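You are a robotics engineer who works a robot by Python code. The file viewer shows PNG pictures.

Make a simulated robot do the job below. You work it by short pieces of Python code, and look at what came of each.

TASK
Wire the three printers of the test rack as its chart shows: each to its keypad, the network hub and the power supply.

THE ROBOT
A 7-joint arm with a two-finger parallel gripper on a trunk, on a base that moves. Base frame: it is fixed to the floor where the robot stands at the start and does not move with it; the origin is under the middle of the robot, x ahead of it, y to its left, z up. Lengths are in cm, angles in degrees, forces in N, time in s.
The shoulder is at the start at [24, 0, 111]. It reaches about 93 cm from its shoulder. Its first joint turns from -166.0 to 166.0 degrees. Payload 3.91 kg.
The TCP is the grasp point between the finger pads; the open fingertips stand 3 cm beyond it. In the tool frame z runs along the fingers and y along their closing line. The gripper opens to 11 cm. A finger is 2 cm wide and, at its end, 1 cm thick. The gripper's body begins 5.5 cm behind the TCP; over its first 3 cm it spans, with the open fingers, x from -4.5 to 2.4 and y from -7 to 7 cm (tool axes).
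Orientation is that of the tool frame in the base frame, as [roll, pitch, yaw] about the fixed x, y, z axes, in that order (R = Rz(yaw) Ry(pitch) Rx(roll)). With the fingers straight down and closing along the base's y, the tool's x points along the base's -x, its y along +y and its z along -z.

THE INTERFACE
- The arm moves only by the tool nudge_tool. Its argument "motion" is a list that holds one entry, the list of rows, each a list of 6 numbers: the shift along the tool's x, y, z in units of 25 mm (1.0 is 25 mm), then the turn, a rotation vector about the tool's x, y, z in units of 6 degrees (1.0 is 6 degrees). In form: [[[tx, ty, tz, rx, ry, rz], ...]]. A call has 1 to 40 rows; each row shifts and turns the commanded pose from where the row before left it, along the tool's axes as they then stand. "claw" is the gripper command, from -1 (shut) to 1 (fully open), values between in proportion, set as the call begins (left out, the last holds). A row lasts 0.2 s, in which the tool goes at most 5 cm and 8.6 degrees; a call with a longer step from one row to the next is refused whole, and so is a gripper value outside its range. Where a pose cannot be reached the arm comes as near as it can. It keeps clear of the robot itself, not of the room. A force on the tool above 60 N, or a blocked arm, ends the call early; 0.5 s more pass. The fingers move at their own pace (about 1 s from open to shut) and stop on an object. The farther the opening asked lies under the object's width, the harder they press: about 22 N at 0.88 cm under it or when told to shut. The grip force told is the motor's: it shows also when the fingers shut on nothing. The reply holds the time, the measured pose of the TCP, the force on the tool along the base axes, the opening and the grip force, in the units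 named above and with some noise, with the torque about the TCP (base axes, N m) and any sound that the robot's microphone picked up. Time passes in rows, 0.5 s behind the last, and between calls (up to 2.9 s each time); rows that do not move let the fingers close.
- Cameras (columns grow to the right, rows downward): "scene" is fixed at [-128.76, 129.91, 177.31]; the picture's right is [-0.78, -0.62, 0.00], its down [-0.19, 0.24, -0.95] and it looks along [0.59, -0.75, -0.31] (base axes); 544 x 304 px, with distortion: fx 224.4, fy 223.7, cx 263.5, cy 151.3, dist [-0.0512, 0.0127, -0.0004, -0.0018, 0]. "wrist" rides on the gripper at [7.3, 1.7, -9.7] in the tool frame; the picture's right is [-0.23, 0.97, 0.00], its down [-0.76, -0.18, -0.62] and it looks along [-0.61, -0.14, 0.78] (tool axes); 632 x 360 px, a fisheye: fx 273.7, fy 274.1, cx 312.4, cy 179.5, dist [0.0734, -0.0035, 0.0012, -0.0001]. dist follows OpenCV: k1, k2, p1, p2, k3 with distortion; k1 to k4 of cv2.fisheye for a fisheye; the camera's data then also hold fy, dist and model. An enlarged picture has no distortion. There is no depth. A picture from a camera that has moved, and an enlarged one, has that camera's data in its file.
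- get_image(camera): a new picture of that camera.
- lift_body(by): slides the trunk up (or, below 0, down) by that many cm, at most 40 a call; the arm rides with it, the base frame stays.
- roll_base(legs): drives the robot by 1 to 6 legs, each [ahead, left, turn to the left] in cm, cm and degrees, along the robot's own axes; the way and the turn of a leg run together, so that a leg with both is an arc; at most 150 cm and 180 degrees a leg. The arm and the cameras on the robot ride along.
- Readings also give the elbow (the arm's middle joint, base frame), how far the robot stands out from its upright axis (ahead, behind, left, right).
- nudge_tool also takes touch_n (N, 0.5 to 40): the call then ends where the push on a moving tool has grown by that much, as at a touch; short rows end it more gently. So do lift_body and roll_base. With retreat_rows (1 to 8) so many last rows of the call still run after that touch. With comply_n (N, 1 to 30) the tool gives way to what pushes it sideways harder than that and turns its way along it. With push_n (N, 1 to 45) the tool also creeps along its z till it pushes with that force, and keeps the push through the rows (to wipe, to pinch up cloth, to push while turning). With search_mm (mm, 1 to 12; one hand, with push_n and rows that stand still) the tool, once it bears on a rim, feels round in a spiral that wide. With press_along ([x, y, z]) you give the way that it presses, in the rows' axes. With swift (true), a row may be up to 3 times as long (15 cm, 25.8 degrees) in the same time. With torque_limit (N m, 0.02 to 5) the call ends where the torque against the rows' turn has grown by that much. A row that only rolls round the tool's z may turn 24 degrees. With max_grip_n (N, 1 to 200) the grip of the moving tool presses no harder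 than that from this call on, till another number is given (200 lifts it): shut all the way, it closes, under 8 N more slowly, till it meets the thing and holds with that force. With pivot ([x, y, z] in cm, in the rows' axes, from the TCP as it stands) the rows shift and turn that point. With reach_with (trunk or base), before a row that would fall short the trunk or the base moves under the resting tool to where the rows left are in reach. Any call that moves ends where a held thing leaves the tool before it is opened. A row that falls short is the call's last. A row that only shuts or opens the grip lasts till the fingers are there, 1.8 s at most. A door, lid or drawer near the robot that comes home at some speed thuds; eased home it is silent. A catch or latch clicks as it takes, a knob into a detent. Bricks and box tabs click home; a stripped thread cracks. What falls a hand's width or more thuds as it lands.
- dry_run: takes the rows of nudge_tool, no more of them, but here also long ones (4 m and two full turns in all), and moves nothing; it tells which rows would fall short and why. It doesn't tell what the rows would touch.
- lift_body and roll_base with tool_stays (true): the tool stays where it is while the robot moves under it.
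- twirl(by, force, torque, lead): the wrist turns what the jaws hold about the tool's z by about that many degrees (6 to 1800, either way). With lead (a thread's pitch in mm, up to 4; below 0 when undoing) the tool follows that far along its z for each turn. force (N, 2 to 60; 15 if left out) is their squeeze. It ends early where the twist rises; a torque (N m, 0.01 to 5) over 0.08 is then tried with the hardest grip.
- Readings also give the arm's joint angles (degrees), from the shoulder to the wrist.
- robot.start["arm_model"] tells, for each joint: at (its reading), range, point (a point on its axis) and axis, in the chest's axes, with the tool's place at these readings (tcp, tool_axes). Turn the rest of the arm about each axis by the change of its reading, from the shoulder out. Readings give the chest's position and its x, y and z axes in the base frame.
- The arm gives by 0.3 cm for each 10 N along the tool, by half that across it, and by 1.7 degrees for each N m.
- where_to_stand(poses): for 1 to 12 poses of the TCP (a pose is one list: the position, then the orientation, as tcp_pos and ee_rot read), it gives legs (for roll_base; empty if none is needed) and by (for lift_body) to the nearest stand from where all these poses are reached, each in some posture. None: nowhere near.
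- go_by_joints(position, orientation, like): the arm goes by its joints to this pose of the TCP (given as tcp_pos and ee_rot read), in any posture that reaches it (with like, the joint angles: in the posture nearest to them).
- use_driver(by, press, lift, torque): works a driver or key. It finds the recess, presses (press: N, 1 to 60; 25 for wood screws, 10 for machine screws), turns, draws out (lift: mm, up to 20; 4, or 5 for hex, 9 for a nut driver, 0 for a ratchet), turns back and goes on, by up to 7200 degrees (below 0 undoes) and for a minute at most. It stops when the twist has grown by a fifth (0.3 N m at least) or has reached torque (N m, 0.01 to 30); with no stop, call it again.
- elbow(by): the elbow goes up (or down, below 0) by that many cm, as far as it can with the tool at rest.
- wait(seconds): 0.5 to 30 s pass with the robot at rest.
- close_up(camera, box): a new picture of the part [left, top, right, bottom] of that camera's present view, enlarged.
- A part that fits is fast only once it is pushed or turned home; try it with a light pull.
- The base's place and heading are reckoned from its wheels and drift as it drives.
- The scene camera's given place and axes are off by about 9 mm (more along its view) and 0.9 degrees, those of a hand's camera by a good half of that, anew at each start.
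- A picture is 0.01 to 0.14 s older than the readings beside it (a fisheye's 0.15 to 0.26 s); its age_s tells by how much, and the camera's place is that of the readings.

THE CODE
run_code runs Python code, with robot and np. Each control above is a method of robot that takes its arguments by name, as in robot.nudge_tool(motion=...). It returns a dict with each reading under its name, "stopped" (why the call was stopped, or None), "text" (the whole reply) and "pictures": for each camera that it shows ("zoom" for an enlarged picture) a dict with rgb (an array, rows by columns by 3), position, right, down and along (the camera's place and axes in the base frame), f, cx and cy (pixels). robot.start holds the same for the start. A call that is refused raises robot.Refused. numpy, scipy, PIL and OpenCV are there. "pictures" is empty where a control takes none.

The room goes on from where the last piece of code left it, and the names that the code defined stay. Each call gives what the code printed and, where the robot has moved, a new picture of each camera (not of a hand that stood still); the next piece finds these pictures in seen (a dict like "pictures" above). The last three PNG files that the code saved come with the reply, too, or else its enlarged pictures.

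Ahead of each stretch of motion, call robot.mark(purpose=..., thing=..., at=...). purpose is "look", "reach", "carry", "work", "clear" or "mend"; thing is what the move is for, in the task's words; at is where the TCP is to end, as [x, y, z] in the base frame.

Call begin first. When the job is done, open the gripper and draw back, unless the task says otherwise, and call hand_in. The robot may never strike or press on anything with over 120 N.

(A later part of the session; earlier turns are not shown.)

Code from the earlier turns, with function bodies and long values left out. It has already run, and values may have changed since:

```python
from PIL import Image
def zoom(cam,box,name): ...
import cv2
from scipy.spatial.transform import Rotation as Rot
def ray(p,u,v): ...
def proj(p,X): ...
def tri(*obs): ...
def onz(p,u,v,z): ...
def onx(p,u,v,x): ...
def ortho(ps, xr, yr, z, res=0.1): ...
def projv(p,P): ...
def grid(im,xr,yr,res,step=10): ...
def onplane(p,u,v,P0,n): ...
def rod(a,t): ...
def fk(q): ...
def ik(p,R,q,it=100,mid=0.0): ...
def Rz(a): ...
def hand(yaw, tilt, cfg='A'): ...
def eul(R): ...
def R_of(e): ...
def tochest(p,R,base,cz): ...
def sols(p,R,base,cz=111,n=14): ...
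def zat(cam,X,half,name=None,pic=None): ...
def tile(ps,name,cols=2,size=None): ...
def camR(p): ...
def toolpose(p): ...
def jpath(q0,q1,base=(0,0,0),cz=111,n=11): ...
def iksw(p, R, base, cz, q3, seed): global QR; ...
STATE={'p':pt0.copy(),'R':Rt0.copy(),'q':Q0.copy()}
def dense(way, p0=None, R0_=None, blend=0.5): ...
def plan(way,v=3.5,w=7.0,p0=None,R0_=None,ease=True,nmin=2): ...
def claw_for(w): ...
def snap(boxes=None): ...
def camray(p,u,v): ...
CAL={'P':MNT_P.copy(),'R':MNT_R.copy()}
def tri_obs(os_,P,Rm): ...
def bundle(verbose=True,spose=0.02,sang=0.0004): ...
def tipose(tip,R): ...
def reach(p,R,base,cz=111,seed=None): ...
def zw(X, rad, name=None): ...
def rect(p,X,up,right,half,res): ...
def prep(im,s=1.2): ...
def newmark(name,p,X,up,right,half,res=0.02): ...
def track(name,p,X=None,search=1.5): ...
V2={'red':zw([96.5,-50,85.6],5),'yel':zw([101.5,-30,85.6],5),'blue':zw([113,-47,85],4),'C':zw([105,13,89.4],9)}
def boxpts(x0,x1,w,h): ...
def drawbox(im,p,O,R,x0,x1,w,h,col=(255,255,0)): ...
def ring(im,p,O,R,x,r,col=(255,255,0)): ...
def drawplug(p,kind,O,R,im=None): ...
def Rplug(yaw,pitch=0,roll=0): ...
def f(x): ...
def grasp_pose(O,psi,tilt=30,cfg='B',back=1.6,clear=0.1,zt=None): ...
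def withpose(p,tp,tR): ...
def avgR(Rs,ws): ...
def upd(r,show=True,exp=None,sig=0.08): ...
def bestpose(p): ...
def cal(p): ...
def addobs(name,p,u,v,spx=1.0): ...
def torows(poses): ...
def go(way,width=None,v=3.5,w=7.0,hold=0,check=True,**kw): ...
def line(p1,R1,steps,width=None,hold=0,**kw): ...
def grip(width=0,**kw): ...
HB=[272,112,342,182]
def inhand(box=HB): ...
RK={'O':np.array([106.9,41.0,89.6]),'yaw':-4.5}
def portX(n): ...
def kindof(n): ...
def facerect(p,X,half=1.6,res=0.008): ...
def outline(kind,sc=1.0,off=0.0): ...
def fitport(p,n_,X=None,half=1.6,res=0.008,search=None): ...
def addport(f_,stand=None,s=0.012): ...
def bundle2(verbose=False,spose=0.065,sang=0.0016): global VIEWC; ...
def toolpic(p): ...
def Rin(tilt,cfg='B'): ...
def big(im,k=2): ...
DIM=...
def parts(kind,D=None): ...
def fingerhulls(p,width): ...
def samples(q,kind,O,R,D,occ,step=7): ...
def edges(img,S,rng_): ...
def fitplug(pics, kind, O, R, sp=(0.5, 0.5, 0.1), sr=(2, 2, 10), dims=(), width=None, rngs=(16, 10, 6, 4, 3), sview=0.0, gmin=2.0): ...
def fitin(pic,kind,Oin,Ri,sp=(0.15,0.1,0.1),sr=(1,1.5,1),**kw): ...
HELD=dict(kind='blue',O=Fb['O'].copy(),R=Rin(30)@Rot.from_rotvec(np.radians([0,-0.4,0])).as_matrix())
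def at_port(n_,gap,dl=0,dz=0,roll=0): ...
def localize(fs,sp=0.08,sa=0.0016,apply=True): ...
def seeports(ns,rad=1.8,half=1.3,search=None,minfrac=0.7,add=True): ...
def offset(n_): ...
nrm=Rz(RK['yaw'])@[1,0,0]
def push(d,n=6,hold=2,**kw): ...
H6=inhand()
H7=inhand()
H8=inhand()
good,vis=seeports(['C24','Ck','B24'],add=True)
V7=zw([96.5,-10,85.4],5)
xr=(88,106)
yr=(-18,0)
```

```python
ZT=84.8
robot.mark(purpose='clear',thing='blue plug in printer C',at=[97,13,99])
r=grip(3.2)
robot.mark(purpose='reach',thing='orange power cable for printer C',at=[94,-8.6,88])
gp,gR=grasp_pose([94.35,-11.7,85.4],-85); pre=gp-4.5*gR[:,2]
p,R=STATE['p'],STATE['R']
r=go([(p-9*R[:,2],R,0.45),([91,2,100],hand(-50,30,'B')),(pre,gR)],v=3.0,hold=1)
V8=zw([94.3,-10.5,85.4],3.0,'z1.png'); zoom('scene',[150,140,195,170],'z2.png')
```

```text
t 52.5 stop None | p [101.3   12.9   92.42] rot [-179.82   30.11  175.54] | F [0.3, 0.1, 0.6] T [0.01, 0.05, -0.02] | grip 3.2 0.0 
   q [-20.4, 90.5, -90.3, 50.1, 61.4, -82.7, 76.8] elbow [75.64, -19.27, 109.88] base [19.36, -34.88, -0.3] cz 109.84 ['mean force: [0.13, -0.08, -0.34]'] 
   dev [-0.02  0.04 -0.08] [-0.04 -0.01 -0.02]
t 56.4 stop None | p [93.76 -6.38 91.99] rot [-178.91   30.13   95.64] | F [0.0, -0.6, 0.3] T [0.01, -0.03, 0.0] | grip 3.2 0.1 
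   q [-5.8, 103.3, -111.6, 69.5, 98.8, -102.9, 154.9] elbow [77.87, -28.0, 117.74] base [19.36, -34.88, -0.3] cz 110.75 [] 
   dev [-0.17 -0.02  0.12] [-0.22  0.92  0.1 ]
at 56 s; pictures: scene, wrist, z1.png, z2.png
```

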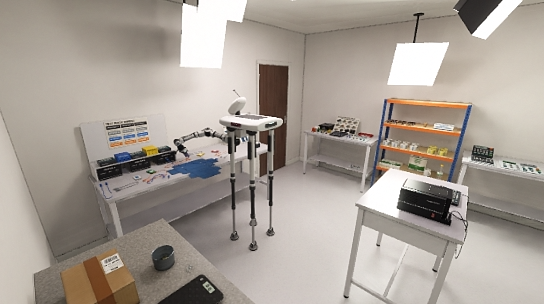

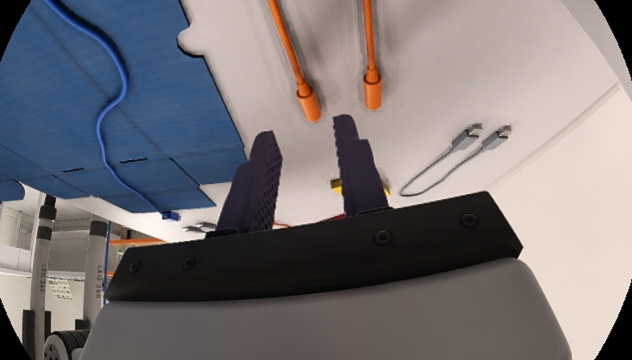

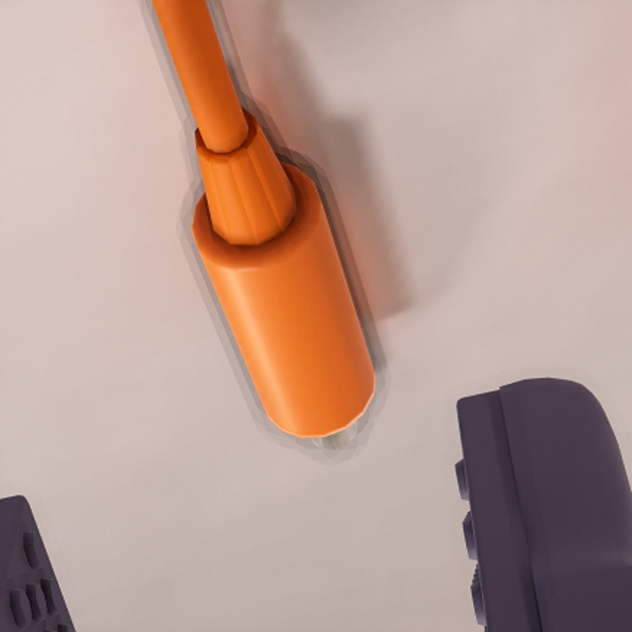

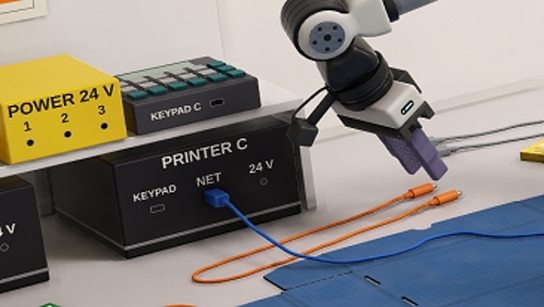

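```python
def guess(p,uv_front,uv_rear,z):
    a=onz(cal(p),*uv_front,z); b=onz(cal(p),*uv_rear,z); d_=a-b; return a,np.degrees(np.arctan2(d_[1],d_[0])),np.linalg.norm(d_)
O,psi,l=guess(V8,(320,392),(255,215),85.4); print(O,psi,l)
DIM['orange']=dict(L=3.0,W=1.2,H=1.2,r=0.05,tl=0.8,tw=0.55,th=0.55,ch=0.15)
F=fitplug([cal(V8),cal(V7),cal(V2['C'])],'orange',O,Rplug(psi),sp=(0.5,0.5,0.1),sr=(0.1,1,5),dims=('L','W','tl','tw'),width=[3.2,None,None],sview=0.07)
print(F['O'],psi+F['x'][5],F['x'][3:6],{k:round(float(v),3) for k,v in F['D'].items()},F['V'],F['sd']); tile(F['vis'],'z1.png',3)
```

```text
[ 94.29 -11.51  85.4 ] -83.99247056443123 2.832114746313412
[ 94.24 -11.26  85.52] -84.18682876530661 [ 0.    0.22 -0.19] {'L': 2.806, 'W': 1.179, 'H': 1.179, 'r': 0.05, 'tl': 0.735, 'tw': 0.527, 'th': 0.527, 'ch': 0.15} [[ 0.04 -0.02  0.  ]
 [ 0.07 -0.02  0.07]
 [-0.12  0.04 -0.01]] [0.08 0.04 0.05 0.1  0.41 0.11 0.03 0.01 0.03 0.03 0.04 0.06 0.05 0.04 0.06 0.05 0.05 0.07 0.06]
at 56 s; pictures: z1.png
```

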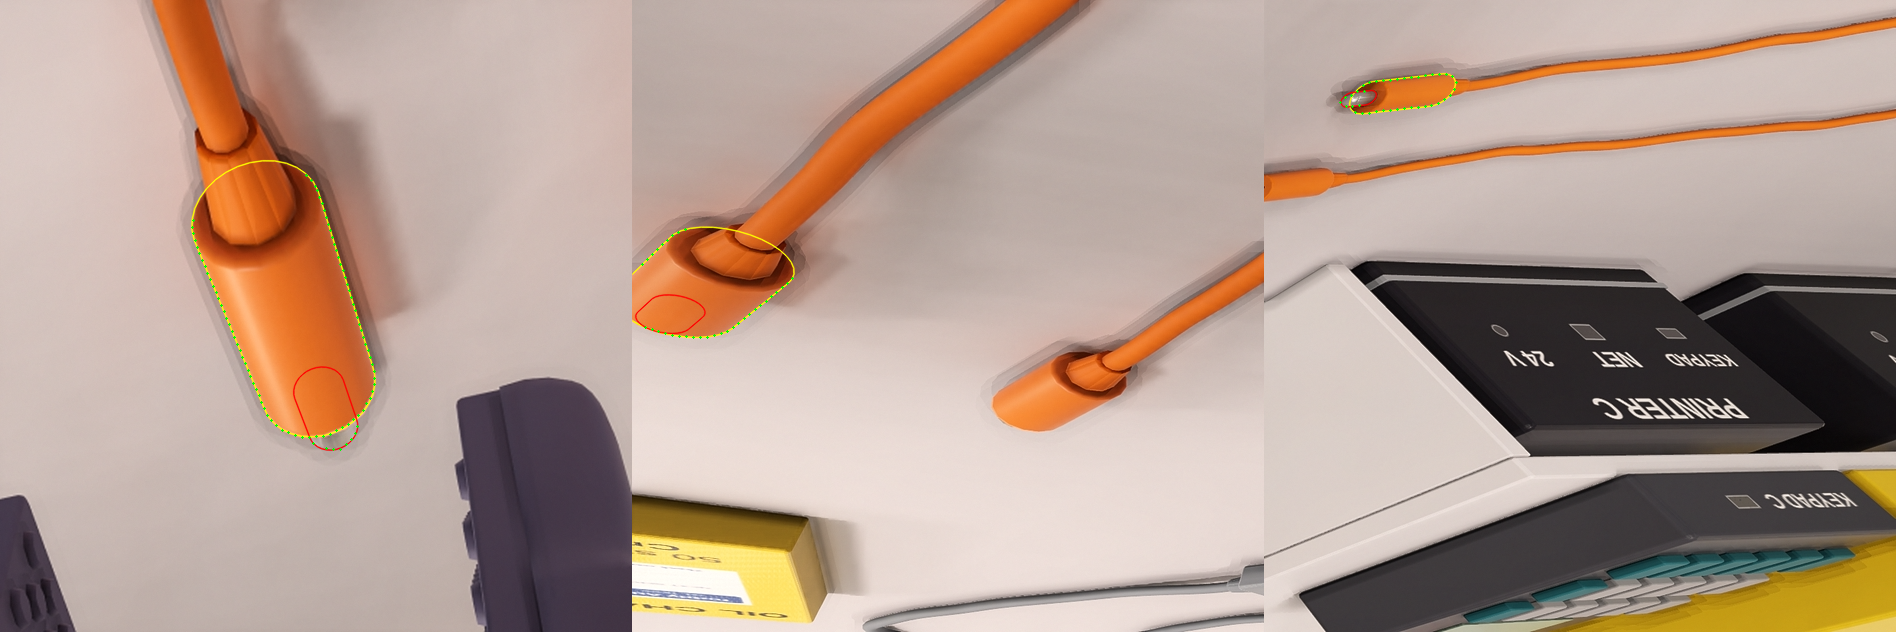

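```python
DIM['orange']=dict(L=2.8,W=1.185,H=1.185,r=0.05,tl=0.75,tw=0.54,th=0.54,ch=0.17); ZT=84.88
def take(kind,O,RP,psi,tilt=30,cfg='B',back=1.55,clear=0.08,zt=None,box=HB):
    gp,gR=grasp_pose(O,psi,tilt,cfg,back,clear,zt)
    r=line(gp,gR,[5,8,8,8,7,5,3,1.5,0.8,0.5],hold=1,touch_n=4)
    if r['stopped']: return None
    r=grip(0)
    Oi=STATE['R'].T@(np.array(O)-STATE['p']); Oi[1]=0
    h=inhand(box); F=fitin(h,kind,Oi,Rin(tilt,cfg),sp=(0.2,0.1,0.12))
    HELD.update(kind=kind,O=F['O'],R=Rin(tilt,cfg),pic=h,tilt=tilt,cfg=cfg); Image.fromarray(F['vis'][0]).save('z1.png'); return F
O=F['O']+F['V'][0]; psi=psi+F['x'][5]
F=take('orange',O,Rplug(psi),psi,back=1.45)
```

```text
t 59.1 stop None | p [93.92 -8.29 88.07] rot [179.8   29.83  95.47] | F [-0.2, 0.2, 0.1] T [-0.02, 0.01, -0.03] | grip 3.2 0.1 
   q [-2.8, 100.6, -112.7, 73.6, 95.3, -99.3, 156.8] elbow [78.46, -29.79, 115.87] base [19.36, -34.88, -0.3] cz 110.75 [] 
   dev [-0.11  0.09  0.02] [ 0.18 -0.16 -0.24]
t 60.1 stop None | p [93.92 -8.28 88.11] rot [179.84  29.99  96.02] | F [0.6, 0.5, 0.2] T [0.01, 0.0, 0.02] | grip 1.06 22.5 
   q [-2.8, 100.7, -112.7, 73.8, 95.2, -99.2, 156.5] elbow [78.46, -29.79, 115.87] base [19.36, -34.88, -0.3] cz 110.75 ['mean force: [0.01, 0.16, -0.03]'] 
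   dev [-0.01  0.02  0.09] [-0.16  0.02  0.52]
in hand [-1.39 -0.01  3.74] plug axes [ 3.07 -0.01 -2.55] shift [ 0.05 -0.01  0.04] roll,pitch(+down),yaw [ 0.    0.32 -0.07] sd [0.14 0.02 0.07 0.98 0.98 0.59]
at 60 s; pictures: scene, wrist, z1.png
```

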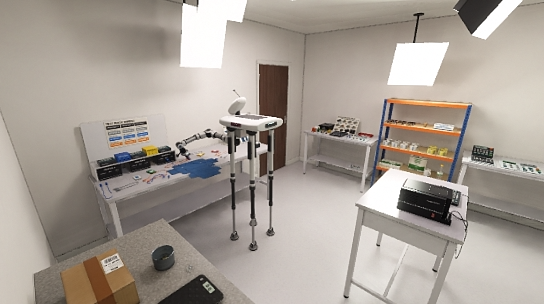

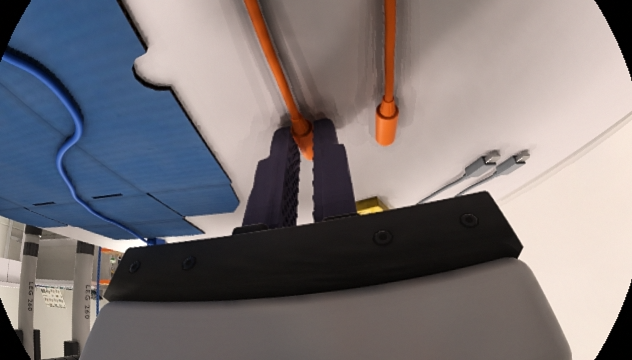

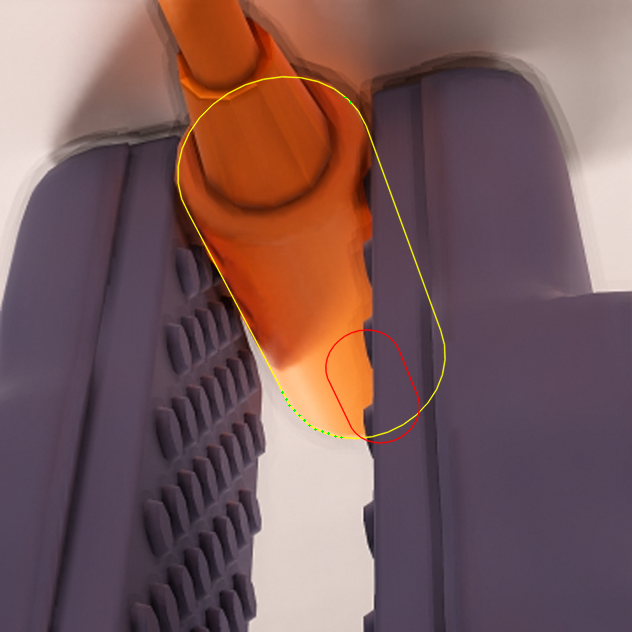

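```python
def fingerhulls(p,width):
    q=cal(p); tR=camR(q)@CAL['R'].T; tp=q['position']-tR@CAL['P']; out=[]
    for sy in ((1,) if width<2 else (-1,1)):
        P=np.array([[x*1.0,sy*(width/2+y),z] for x in (-1,1) for y in (0.03,1.0) for z in (3.02,-3)])
        uv,_=projv(q,tp+P@tR.T); out.append(cv2.convexHull(uv.astype(np.float32)))
    return out
Fa=fitin(HELD['pic'],'orange',HELD['O'],Rin(30),sp=(0.2,0.1,0.12)); HELD['O']=Fa['O']
robot.mark(purpose='carry',thing='orange power cable to the 24 V port of printer C',at=[99,7,92.5])
p=STATE['p']; p1,R1=at_port('C24',6,-0.0,6)
r=go([(p+[0,0,8],STATE['R'],0.4),([87,-13,122],hand(-45,35,'B'),0.35),([84,-3,107],hand(-5,30,'B')),(p1,R1)],v=3.2,w=6,hold=1)
h=inhand(); Fb=fitin(h,'orange',HELD['O'],Rin(30),sp=(0.2,0.1,0.12)); tile(Fa['vis']+Fb['vis'],'z1.png'); zoom('scene',[150,140,205,175],'z2.png')
```

```text
in hand [-1.38 -0.01  3.73] plug axes [ 3.06 -0.01 -2.54] shift [-0.01 -0.    0.01] roll,pitch(+down),yaw [-0.11 -0.21  0.13] sd [0.07 0.01 0.03 0.97 0.57 0.17]
t 65.6 stop None | p [94.19  7.35 98.42] rot [-179.94   29.97  175.27] | F [-0.1, 0.9, -0.7] T [0.02, 0.0, 0.02] | grip 1.06 22.1 
   q [-6.5, 102.6, -96.6, 80.4, 73.6, -86.5, 92.5] elbow [77.98, -27.23, 118.02] base [19.36, -34.88, -0.3] cz 110.54 [] 
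   dev [ 0.05 -0.03 -0.13] [-0.05  0.03 -0.4 ]
in hand [-1.38 -0.01  3.72] plug axes [ 3.06 -0.01 -2.53] shift [-0.   -0.    0.01] roll,pitch(+down),yaw [ 0.03 -0.6   0.01] sd [0.07 0.01 0.03 0.97 0.58 0.18]
at 66 s; pictures: scene, wrist, z1.png, z2.png
```

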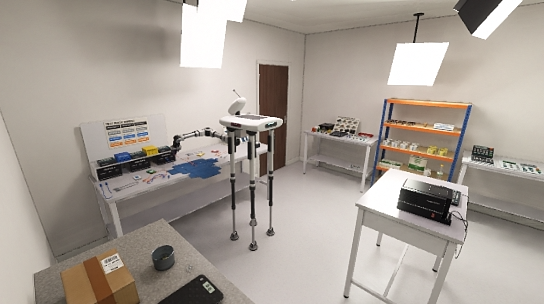

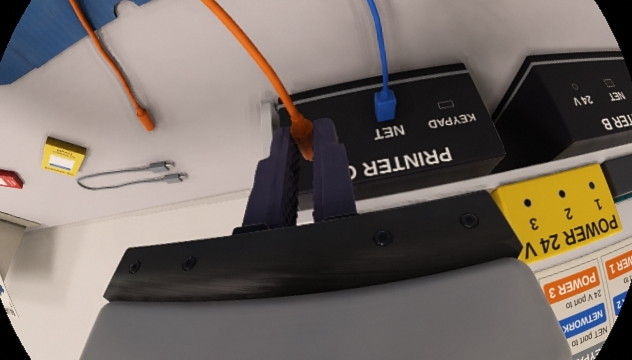

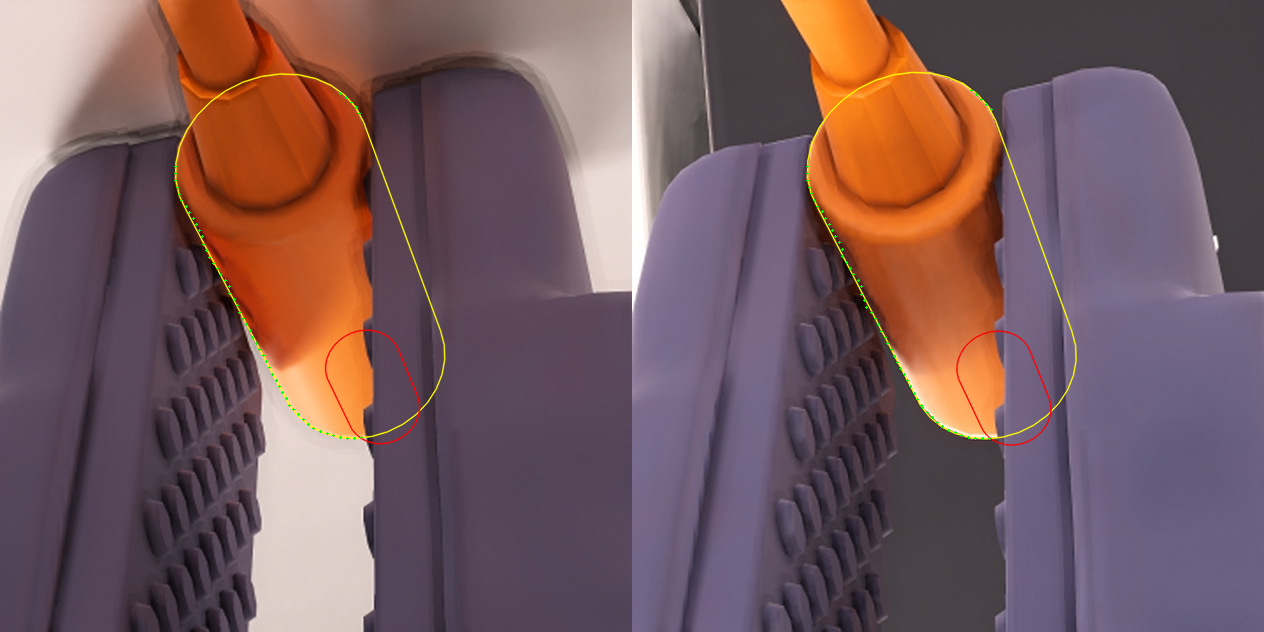

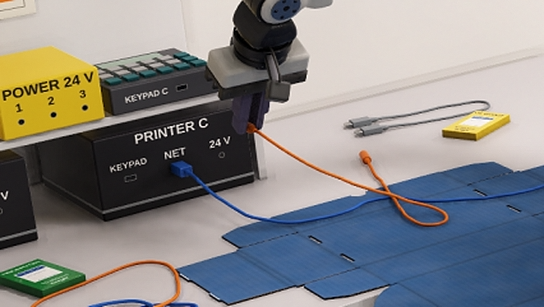

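```python
HELD['O']=Fb['O']; HELD['R']=Rin(30)@Rot.from_rotvec(np.radians([0,-0.4,0])).as_matrix()
good,vis=seeports(['Ck','B24','Bn','P1','P2','P3']); PTS=bundle2(True); localize(good)
p1,R1=at_port('C24',0.6); p0,_=at_port('C24',3.0,0,0.5)
r=go([(p0,R1,0.4),(p1,R1)],v=2.0,hold=2)
good,vis=seeports(['Ck','B24','P3','P2']); localize(good); offset('C24')
H4=inhand(); Fb=fitin(H4,'orange',HELD['O'],Rin(30),sp=(0.2,0.1,0.12)); 
im=Fb['vis'][0]; ring(im,cal(H4),portX('C24'),Rz(RK['yaw']),0,0.37,(0,255,255)); tile([H4,im],'z1.png'); tile(vis,'z2.png',4)
```

```text
Ck [-0.02 -0.1 ] scale 0.992 frac 1.00
  B24 [-0.04 -0.12] scale 0.969 frac 1.00
  Bn [-0.07 -0.12] scale 0.989 frac 1.00
  P1 [-0.02 -0.1 ] scale 0.964 frac 1.00
  P2 [-0.01 -0.1 ] scale 0.970 frac 1.00
  P3 [-0.01 -0.1 ] scale 0.969 frac 1.00
dP [0.128, 0.298, -0.602] sd [0.049, 0.03, 0.075] dR [0.15 0.08 0.16] sd [0.13 0.09 0.05] finger [0.99 0.07 3.  ] rms 0.47 fing 0.6
rack {'O': array([106.69,  40.52,  89.96]), 'yaw': np.float64(-4.361261755844773)} sd [0.1  0.06 0.12] [0.07]
port res []
{'Ak': [-0.0, 34.02, 0.0], 'An': [-0.0, 28.02, 0.0], 'A24': [-0.0, 22.02, 0.0], 'Bk': [-0.0, 6.0, -0.0], 'Bn': [-0.0, -0.0, -0.0], 'B24': [-0.0, -6.0, -0.0], 'Ck': [0.0, -22.02, 0.0], 'Cn': [0.0, -28.02, 0.0], 'C24': [0.0, -34.02, 0.0], 'KA': [0.0, 26.0, 10.2], 'N1': [0.0, 17.81, 10.5], 'N2': [0.0, 14.0, 10.5], 'N3': [0.0, 10.19, 10.5], 'KB': [0.01, -1.98, 10.3], 'P1': [0.05, -10.16, 10.49], 'P2': [0.05, -13.97, 10.49], 'P3': [0.05, -17.79, 10.49], 'KC': [-0.01, -29.98, 10.29]}
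[[-0.06  0.04 -0.01 -0.01  0.04  0.19]
 [ 0.06 -0.04  0.02 -0.08 -0.05 -0.07]
 [-0.    0.   -0.01  0.01 -0.02 -0.17]
 [ 0.01 -0.    0.03  0.03  0.03  0.18]
 [ 0.03 -0.02 -0.17 -0.01  0.03 -0.01]
 [-0.09  0.06 -0.03  0.05  0.01  0.01]
 [ 0.02 -0.03  0.06 -0.02 -0.01  0.01]
 [ 0.01 -0.    0.05  0.03 -0.02 -0.03]]
localize: dp [ 0.01 -0.    0.05] dr [ 0.03 -0.02 -0.02] res [0.1 0.3 0.2 0.  0.  0.1]
t 67.7 stop None | p [99.52  7.02 92.5 ] rot [-179.96   29.98  175.57] | F [0.5, -0.6, 0.5] T [0.03, -0.02, -0.01] | grip 1.06 22.2 
   q [-8.1, 96.2, -99.7, 70.6, 68.9, -79.8, 86.5] elbow [78.38, -26.34, 114.27] base [19.36, -34.88, -0.3] cz 110.99 ['mean force: [0.15, -0.11, 0.35]'] 
   dev [-0.05  0.07 -0.03] [-0.07 -0.38 -0.09]
  Ck [ 0.06 -0.03] scale 0.991 frac 1.00
  B24 [ 0.11 -0.03] scale 0.949 frac 0.69
  P3 [ 0.04 -0.01] scale 0.962 frac 1.00
  P2 [ 0.04 -0.01] scale 0.970 frac 1.00
localize: dp [0.03 0.07 0.01] dr [ 0.02  0.01 -0.  ] res [0.3 0.3 0.1]
nose - port (in,left,up) [-0.6   0.11  0.02] angles [-0.02 -0.37 -0.09]
in hand [-1.38 -0.02  3.73] plug axes [ 3.06 -0.02 -2.54] shift [ 0. -0. -0.] roll,pitch(+down),yaw [-0.07 -0.6  -0.05] sd [0.07 0.01 0.03 0.96 0.57 0.18]
at 68 s; pictures: scene, wrist, z1.png, z2.png
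```

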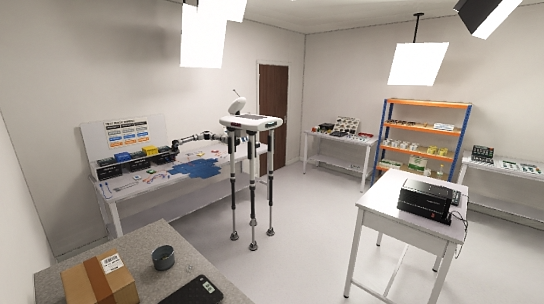

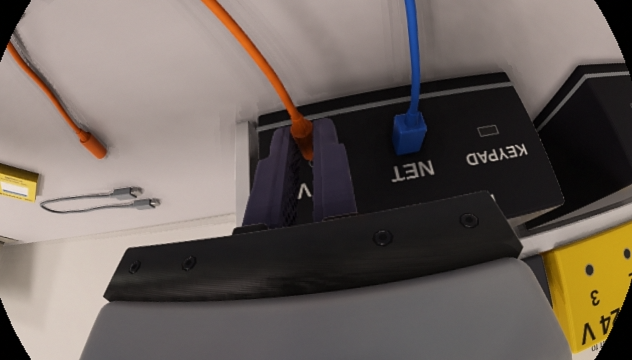

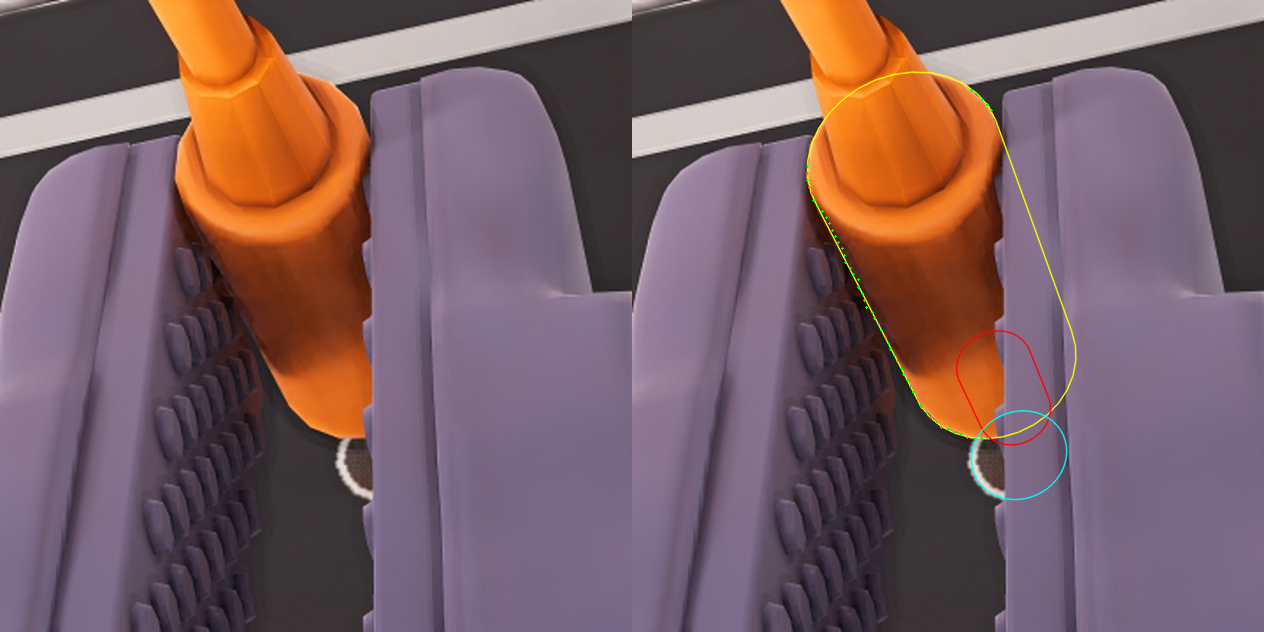

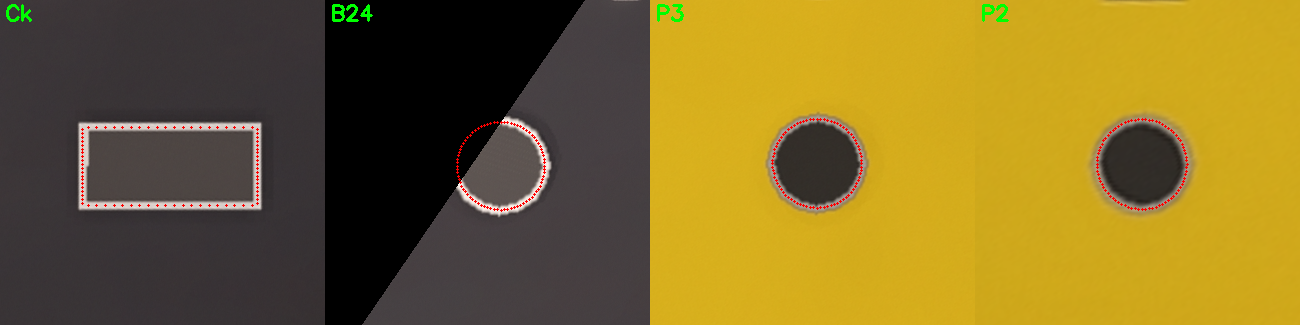

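```python
def insert(n_,over=0.35,dl=0,dz=0,touch=22,roll=0):
    D=DIM[HELD['kind']]; tl=D['tl']+D['ch']; g=-offset(n_)[0]
    poses=[(STATE['p'],STATE['R'])]; pa,Ra=at_port(n_,min(0.25,g*0.5),dl,dz,roll)
    poses+= [((STATE['p']+pa)/2,avgR([STATE['R'],Ra],[1,1])),(pa,Ra)]
    gs=np.linspace(min(0.25,g*0.5),-tl-over,int(np.ceil((tl+over+0.25)/0.16))+1)[1:]
    poses+=[at_port(n_,x,dl,dz,roll) for x in gs]
    robot.mark(purpose='work',thing='%s plug into port %s'%(HELD['kind'],NAMES[n_]),at=[float(x) for x in poses[-1][0]])
    r=robot.nudge_tool(motion=[torows(poses)+[[0.]*6]*2],touch_n=touch); upd(r); offset(n_); return r
NAMES={}
for k in 'ABC':
    NAMES.update({k+'k':'KEYPAD of printer '+k,k+'n':'NET of printer '+k,k+'24':'24 V of printer '+k,'K'+k:'KEYPAD '+k})
for k in '123': NAMES.update({'N'+k:'NETWORK '+k,'P'+k:'POWER '+k})
r=insert('C24',dl=-0.02)
H5=inhand(); tile([H4,H5],'z1.png')
good,vis=seeports(['Ck','P3','P2'],add=False); localize(good,sp=0.2,sa=0.003); offset('C24')
```

```text
nose - port (in,left,up) [-0.6   0.11  0.02] angles [-0.02 -0.37 -0.09]
t 70.7 stop None | p [101.08   6.91  92.53] rot [179.86  28.9  175.7 ] | F [-7.1, 0.9, 1.2] T [0.01, 0.13, 0.03] | grip 1.06 21.4 
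   q [-8.7, 96.4, -100.0, 66.6, 71.1, -78.6, 82.9] elbow [78.02, -26.05, 113.88] base [19.36, -34.88, -0.3] cz 110.41 ['mean force: [-8.03, 0.52, 1.32]', 'heard: snap'] 
   dev None None
nose - port (in,left,up) [ 0.89  0.07 -0.04] angles [0.12 0.7  0.13]
  Ck [-0.07  0.01] scale 0.992 frac 1.00
  P3 [-0.08  0.01] scale 0.970 frac 1.00
  P2 [-0.08  0.01] scale 0.956 frac 0.59
localize: dp [-0.01 -0.07 -0.02] dr [ 0.03  0.02 -0.01] res [0.1 0.1]
nose - port (in,left,up) [ 0.89  0.   -0.06] angles [0.15 0.72 0.12]
at 71 s; pictures: scene, wrist, z1.png
```

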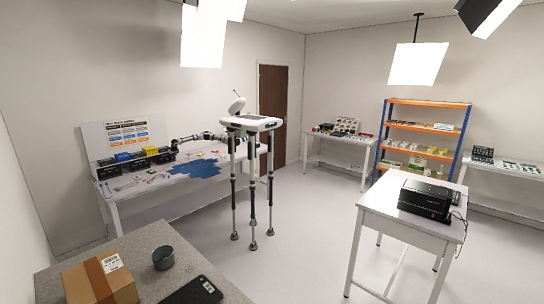

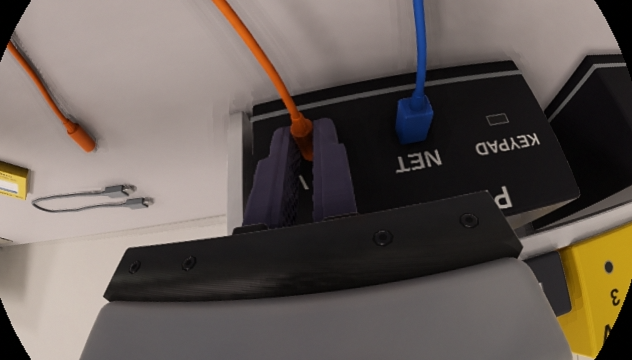

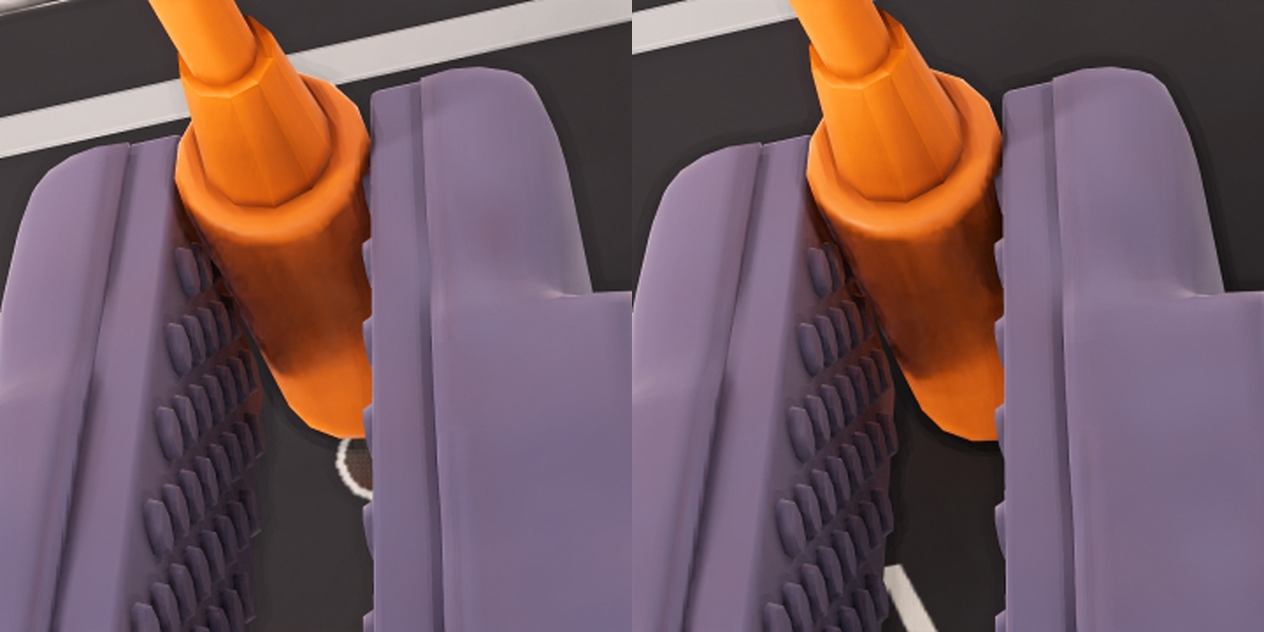

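```python
nrm=Rz(RK['yaw'])@[1,0,0]
r=push(-nrm*0.52,4,hold=3); offset('C24')
H6=inhand(); tile([H5,H6],'z1.png')
```

```text
t 72.2 stop None | p [101.08   6.86  92.49] rot [179.73  29.55 175.87] | F [1.7, 1.6, 0.0] T [0.09, -0.06, 0.09] | grip 1.06 22.4 
   q [-8.3, 96.5, -100.0, 67.7, 70.4, -78.4, 83.6] elbow [78.41, -26.38, 113.97] base [19.36, -34.88, -0.3] cz 110.59 ['mean force: [1.82, 1.92, -0.25]'] 
   dev None None
nose - port (in,left,up) [ 0.92  0.05 -0.03] angles [0.23 0.05 0.37]
at 72 s; pictures: scene, wrist, z1.png
```

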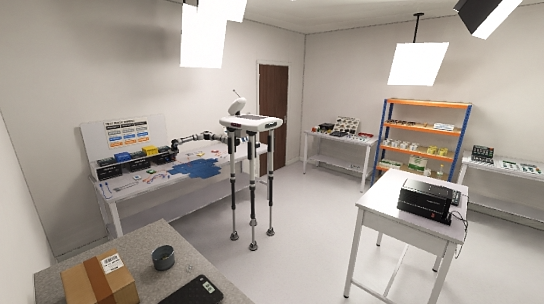

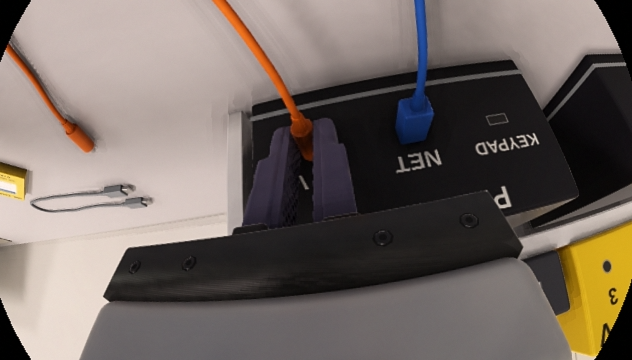

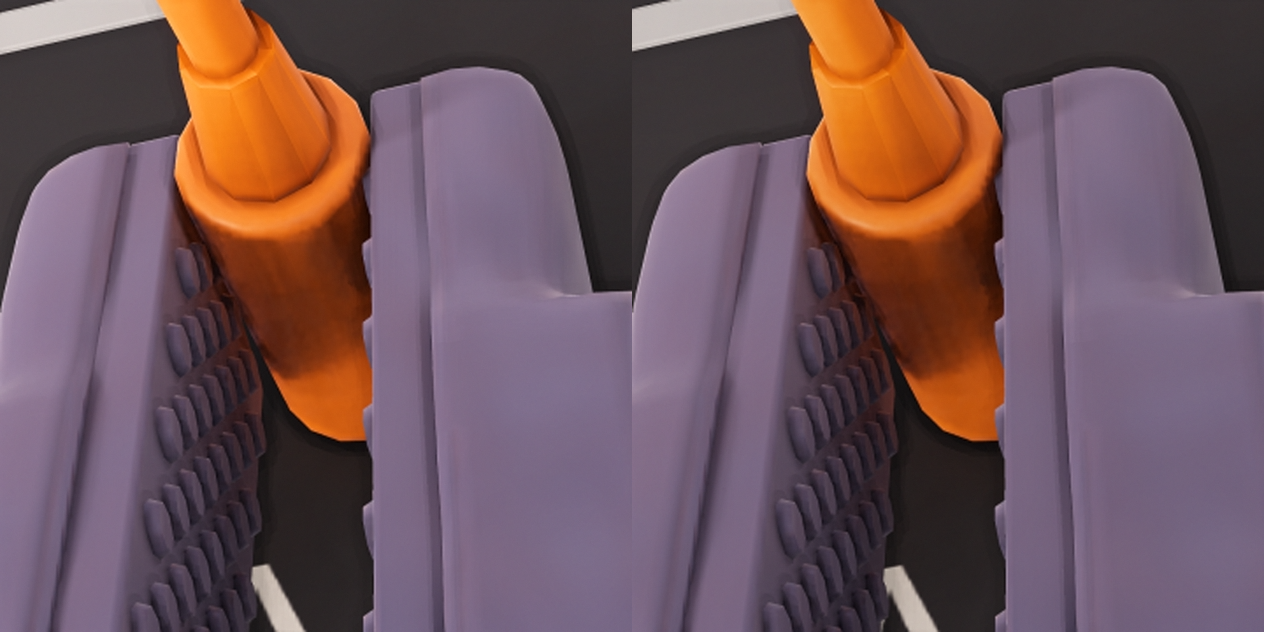

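```python
V9=zw([112,-20,85.4],4.5,'z1.png')
xr=(104,120);yr=(-28,-12)
Image.fromarray(grid(ortho([cal(V9)],xr,yr,85.75,0.03),xr,yr,0.03,2)).save('o1.png')
```

```text
at 72 s; pictures: z1.png, o1.png
```

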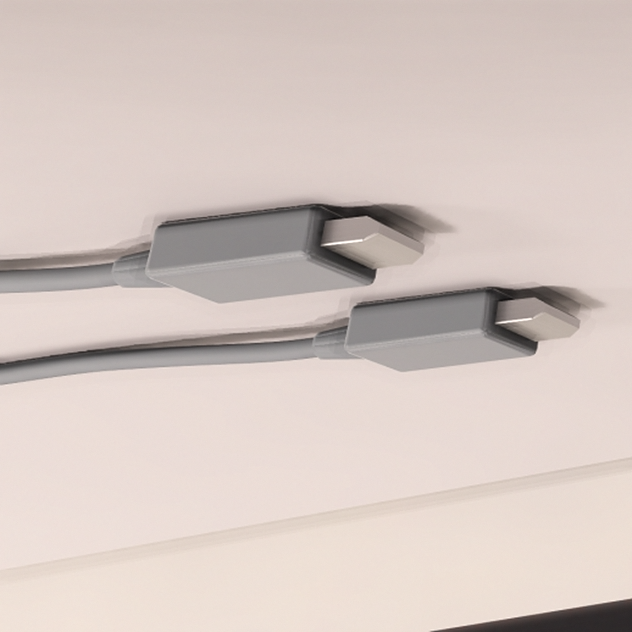

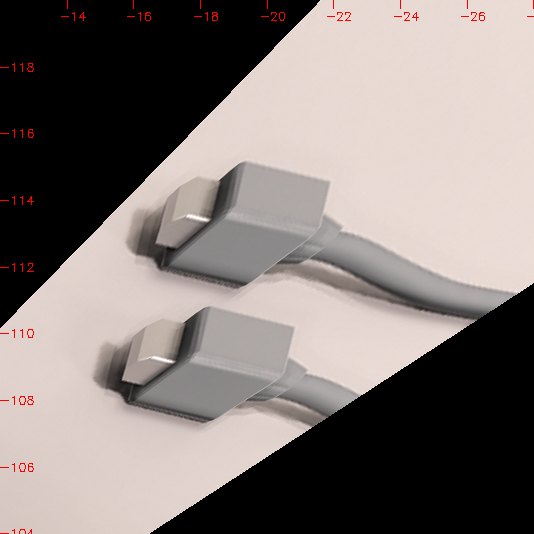

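```python
robot.mark(purpose='clear',thing='orange plug in printer C',at=[97,7,99])
r=grip(3.4)
robot.mark(purpose='reach',thing='grey keypad cable for printer C',at=[109.5,-21,88])
O=np.array([110.15,-17.95,85.33]); psi=77.5
gp,gR=grasp_pose(O,psi); pre=gp-4.5*gR[:,2]
p,R=STATE['p'],STATE['R']
r=go([(p-9*R[:,2],R,0.45),([98,-16,102],hand(35,30,'B')),(pre,gR)],v=3.2,hold=1)
V10=zw(O+Rz(psi)@[-1,0,0],3.0)
F=fitplug([cal(V10),cal(V9)],'grey',O,Rplug(psi),sp=(0.5,0.5,0.1),sr=(1,1,5),dims=('L','W','H','r','tl','tw','th','ch'),width=[3.4,None],sview=0.07,rngs=(22,14,10,6,4,3))
print(F['O'],psi+F['x'][5],F['x'][3:6],{k:round(float(v),3) for k,v in F['D'].items()},F['V'],F['sd']); tile(F['vis'],'z1.png',2)
```

```text
t 73.0 stop None | p [101.     6.79  92.43] rot [179.67  29.62 175.87] | F [0.3, 0.0, -0.2] T [-0.04, 0.01, 0.0] | grip 3.34 0.1 
   q [-8.1, 96.5, -100.1, 68.1, 70.3, -78.4, 83.9] elbow [78.23, -26.42, 114.09] base [19.36, -34.88, -0.3] cz 110.59 ['mean force: [1.2, 0.94, -0.01]'] 
   dev [-0.14 -0.13 -0.12] [ 0.05 -0.07  0.03]
t 77.1 stop None | p [108.88 -23.19  92.13] rot [ 179.65   30.12 -102.92] | F [0.3, -0.1, -0.7] T [0.01, -0.02, -0.01] | grip 3.34 0.1 
   q [32.5, 84.6, -83.0, 68.5, 103.2, -72.5, -44.3] elbow [75.3, -51.13, 107.68] base [19.36, -34.88, -0.3] cz 110.4 [] 
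   dev [-0.14 -0.02  0.19] [ 0.18  0.27 -0.24]
[110.09 -17.67  85.37] 76.65312361567854 [ 0.17 -0.59 -0.85] {'L': 2.928, 'W': 1.455, 'H': 0.931, 'r': -0.028, 'tl': 0.594, 'tw': 1.31, 'th': 0.401, 'ch': 0.196} [[ 0.02  0.02  0.06]
 [-0.02 -0.01 -0.04]] [0.09 0.07 0.05 0.55 0.23 0.49 0.08 0.08 0.08 0.04 0.05 0.05 0.03 0.08 0.06 0.07 0.06 0.06 0.07 0.06]
at 77 s; pictures: scene, wrist, z1.png
```

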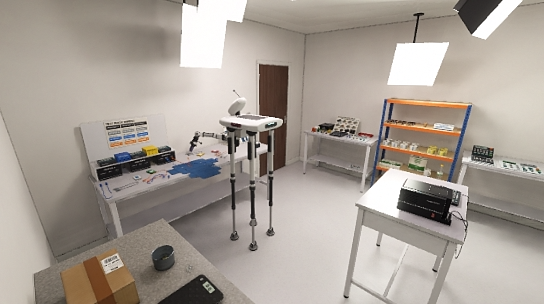

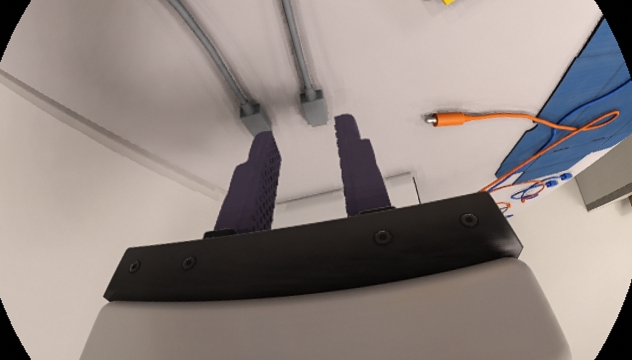

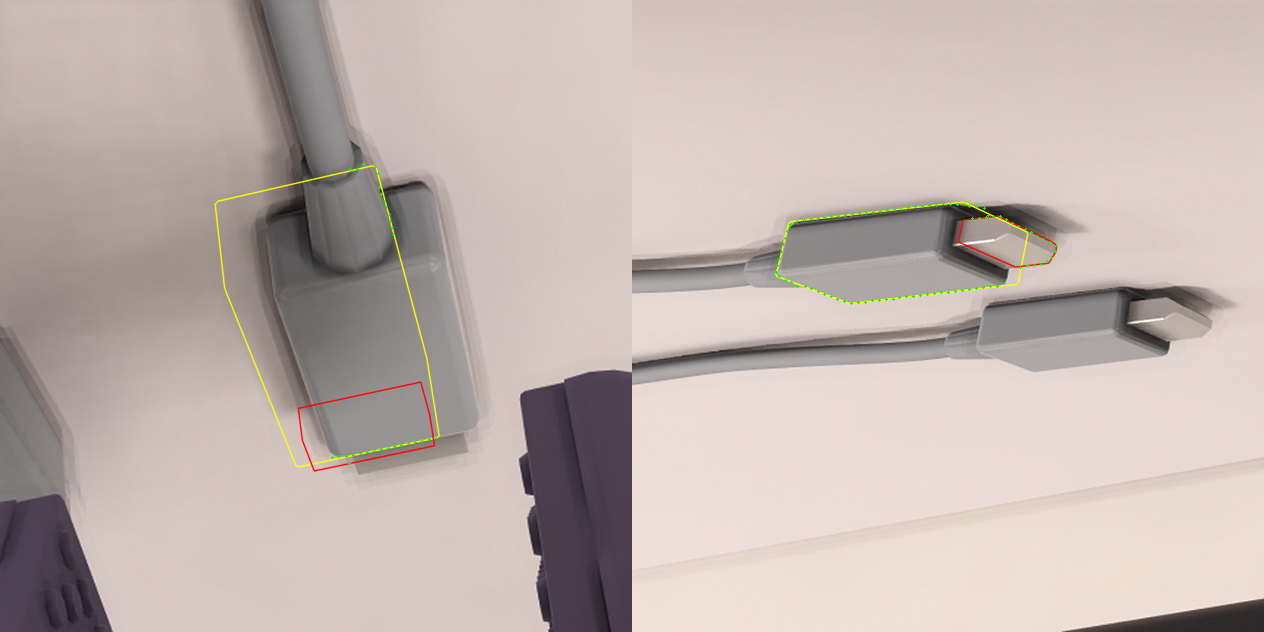

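```python
print(tri((cal(V10),478,428),(cal(V9),312,252)),tri((cal(V10),436,264),(cal(V9),148,272)),tri((cal(V10),281,297),(cal(V9),219,303)))
O,psi,l=guess(V10,(408,443),(360,280),85.87); print(O,psi,l); O[2]=85.38
DIM['grey']=dict(L=2.8,W=1.7,H=1.0,r=0.12,tl=0.65,tw=1.2,th=0.45,ch=0.25)
F=fitplug([cal(V10),cal(V9)],'grey',O,Rplug(psi),sp=(0.5,0.5,0.1),sr=(1,1,5),dims=('L','W','H','r','tl','tw','th','ch'),width=[3.4,None],sview=0.07,rngs=(14,10,6,4,3))
print(F['O'],psi+F['x'][5],F['x'][3:6],{k:round(float(v),3) for k,v in F['D'].items()},F['V'],F['sd']); tile(F['vis'],'z1.png',2)
```

```text
(array([109.03, -17.28,  85.88]), [0.03, 0.03]) (array([108.41, -19.94,  85.88]), [0.02, 0.02]) (array([109.81, -20.31,  85.92]), [0.05, 0.05])
[109.72 -17.47  85.87] 76.43083343776841 2.7253444883666953
[109.77 -17.51  85.45] 76.10429183804914 [-0.16 -0.4  -0.33] {'L': 2.784, 'W': 1.575, 'H': 1.029, 'r': 0.133, 'tl': 0.723, 'tw': 1.205, 'th': 0.435, 'ch': 0.298} [[-0.02  0.    0.01]
 [ 0.02 -0.    0.03]] [0.06 0.06 0.05 0.34 0.17 0.14 0.02 0.01 0.01 0.02 0.02 0.02 0.02 0.07 0.05 0.07 0.05 0.05 0.07 0.05]
at 77 s; pictures: z1.png
```

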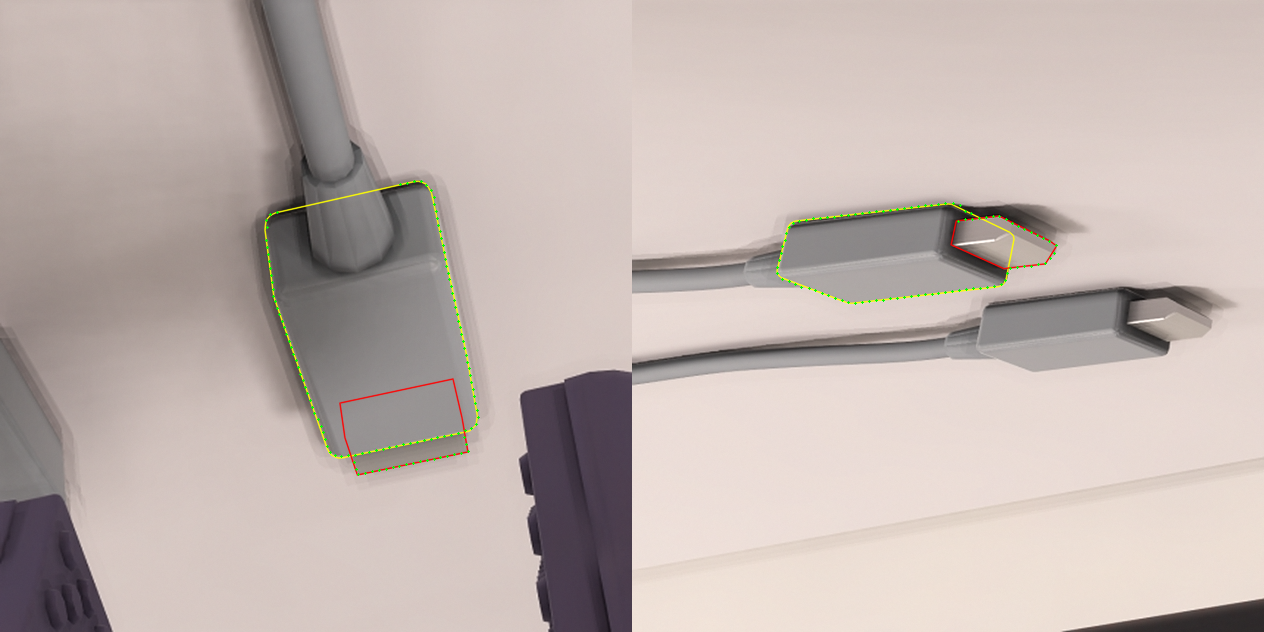

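```python
DIM['grey']=dict(L=2.79,W=1.585,H=1.02,r=0.133,tl=0.72,tw=1.2,th=0.44,ch=0.28); ZT=84.9
O=F['O']+F['V'][0]; psi=psi+F['x'][5]
F=take('grey',O,Rplug(psi),psi,back=1.45,clear=0.07)
```

```text
t 80.0 stop None | p [109.01 -20.5   88.09] rot [-179.92   29.82 -103.71] | F [-0.7, 0.2, 2.2] T [0.06, 0.01, -0.02] | grip 3.34 0.0 
   q [29.7, 81.6, -85.3, 67.6, 100.0, -68.3, -42.5] elbow [76.04, -49.32, 105.62] base [19.36, -34.88, -0.3] cz 110.76 [] 
   dev [-0.05 -0.2   0.04] [-0.19 -0.02  0.14]
t 80.8 stop None | p [109.   -20.55  88.1 ] rot [-179.93   29.91 -103.72] | F [0.4, -0.2, 2.6] T [0.04, -0.01, 0.0] | grip 1.5 21.9 
   q [29.8, 81.5, -85.2, 67.7, 100.0, -68.2, -42.5] elbow [75.76, -49.45, 105.5] base [19.36, -34.88, -0.3] cz 110.75 ['mean force: [-0.25, -0.37, 2.2]'] 
   dev [-0.02 -0.12  0.01] [ 0.09 -0.01 -0.01]
in hand [-1.4  -0.04  3.97] plug axes [ 3.2  -0.04 -2.73] shift [ 0.07 -0.04 -0.09] roll,pitch(+down),yaw [-0.23 -0.87  0.27] sd [0.04 0.01 0.02 0.37 0.22 0.13]
at 81 s; pictures: scene, wrist, z1.png
```

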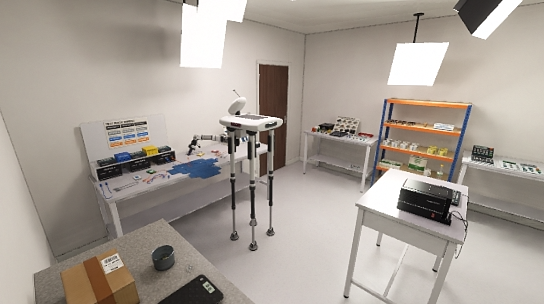

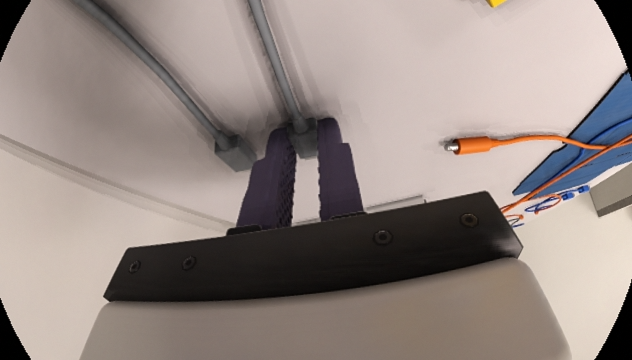

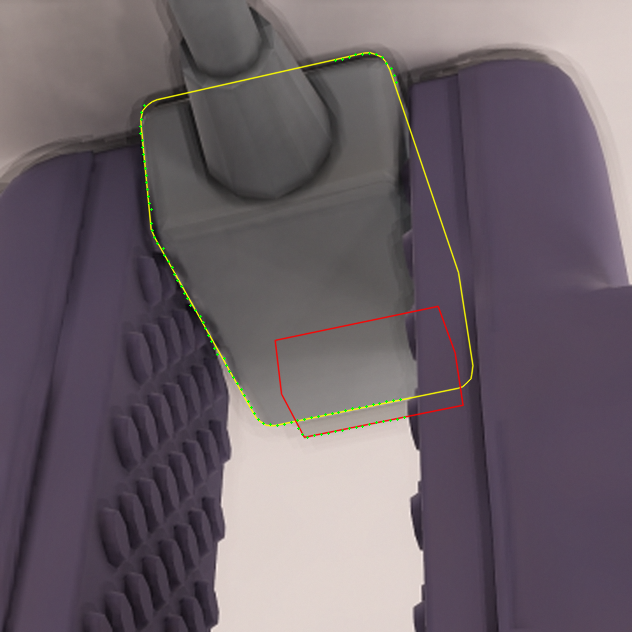

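```python
ZT=84.97
robot.mark(purpose='carry',thing='grey keypad cable to the KEYPAD port of printer C',at=[100,19,92.6])
p=STATE['p']
r=go([(p+[0,0,9],STATE['R'],0.4),([109,-22,138],hand(25,55,'B'),0.3),([79,-13,138],hand(0,60,'B'))],v=3.2,w=6,hold=1)
h=inhand(); Fb=fitin(h,'grey',HELD['O'],Rin(30),sp=(0.2,0.1,0.1)); tile([HELD['pic'],Fb['vis'][0]],'z1.png'); za=zoom('scene',[160,100,260,175],'z2.png')
```

```text
DRY: would fall short: row 28 (row 28: joint 2, 6 at its end (1 is at the shoulder); short by 0.7 cm and 1.0 degrees; another posture of the arm reaches the last pose; with reach_with the robot looks for a place from which the rows are in reach)
in hand [-1.4  -0.04  3.97] plug axes [ 3.2  -0.04 -2.73] shift [ 0.  0. -0.] roll,pitch(+down),yaw [-0.29 -0.99  0.34] sd [0.04 0.01 0.02 0.37 0.22 0.13]
at 81 s; pictures: scene, wrist, z1.png, z2.png
```

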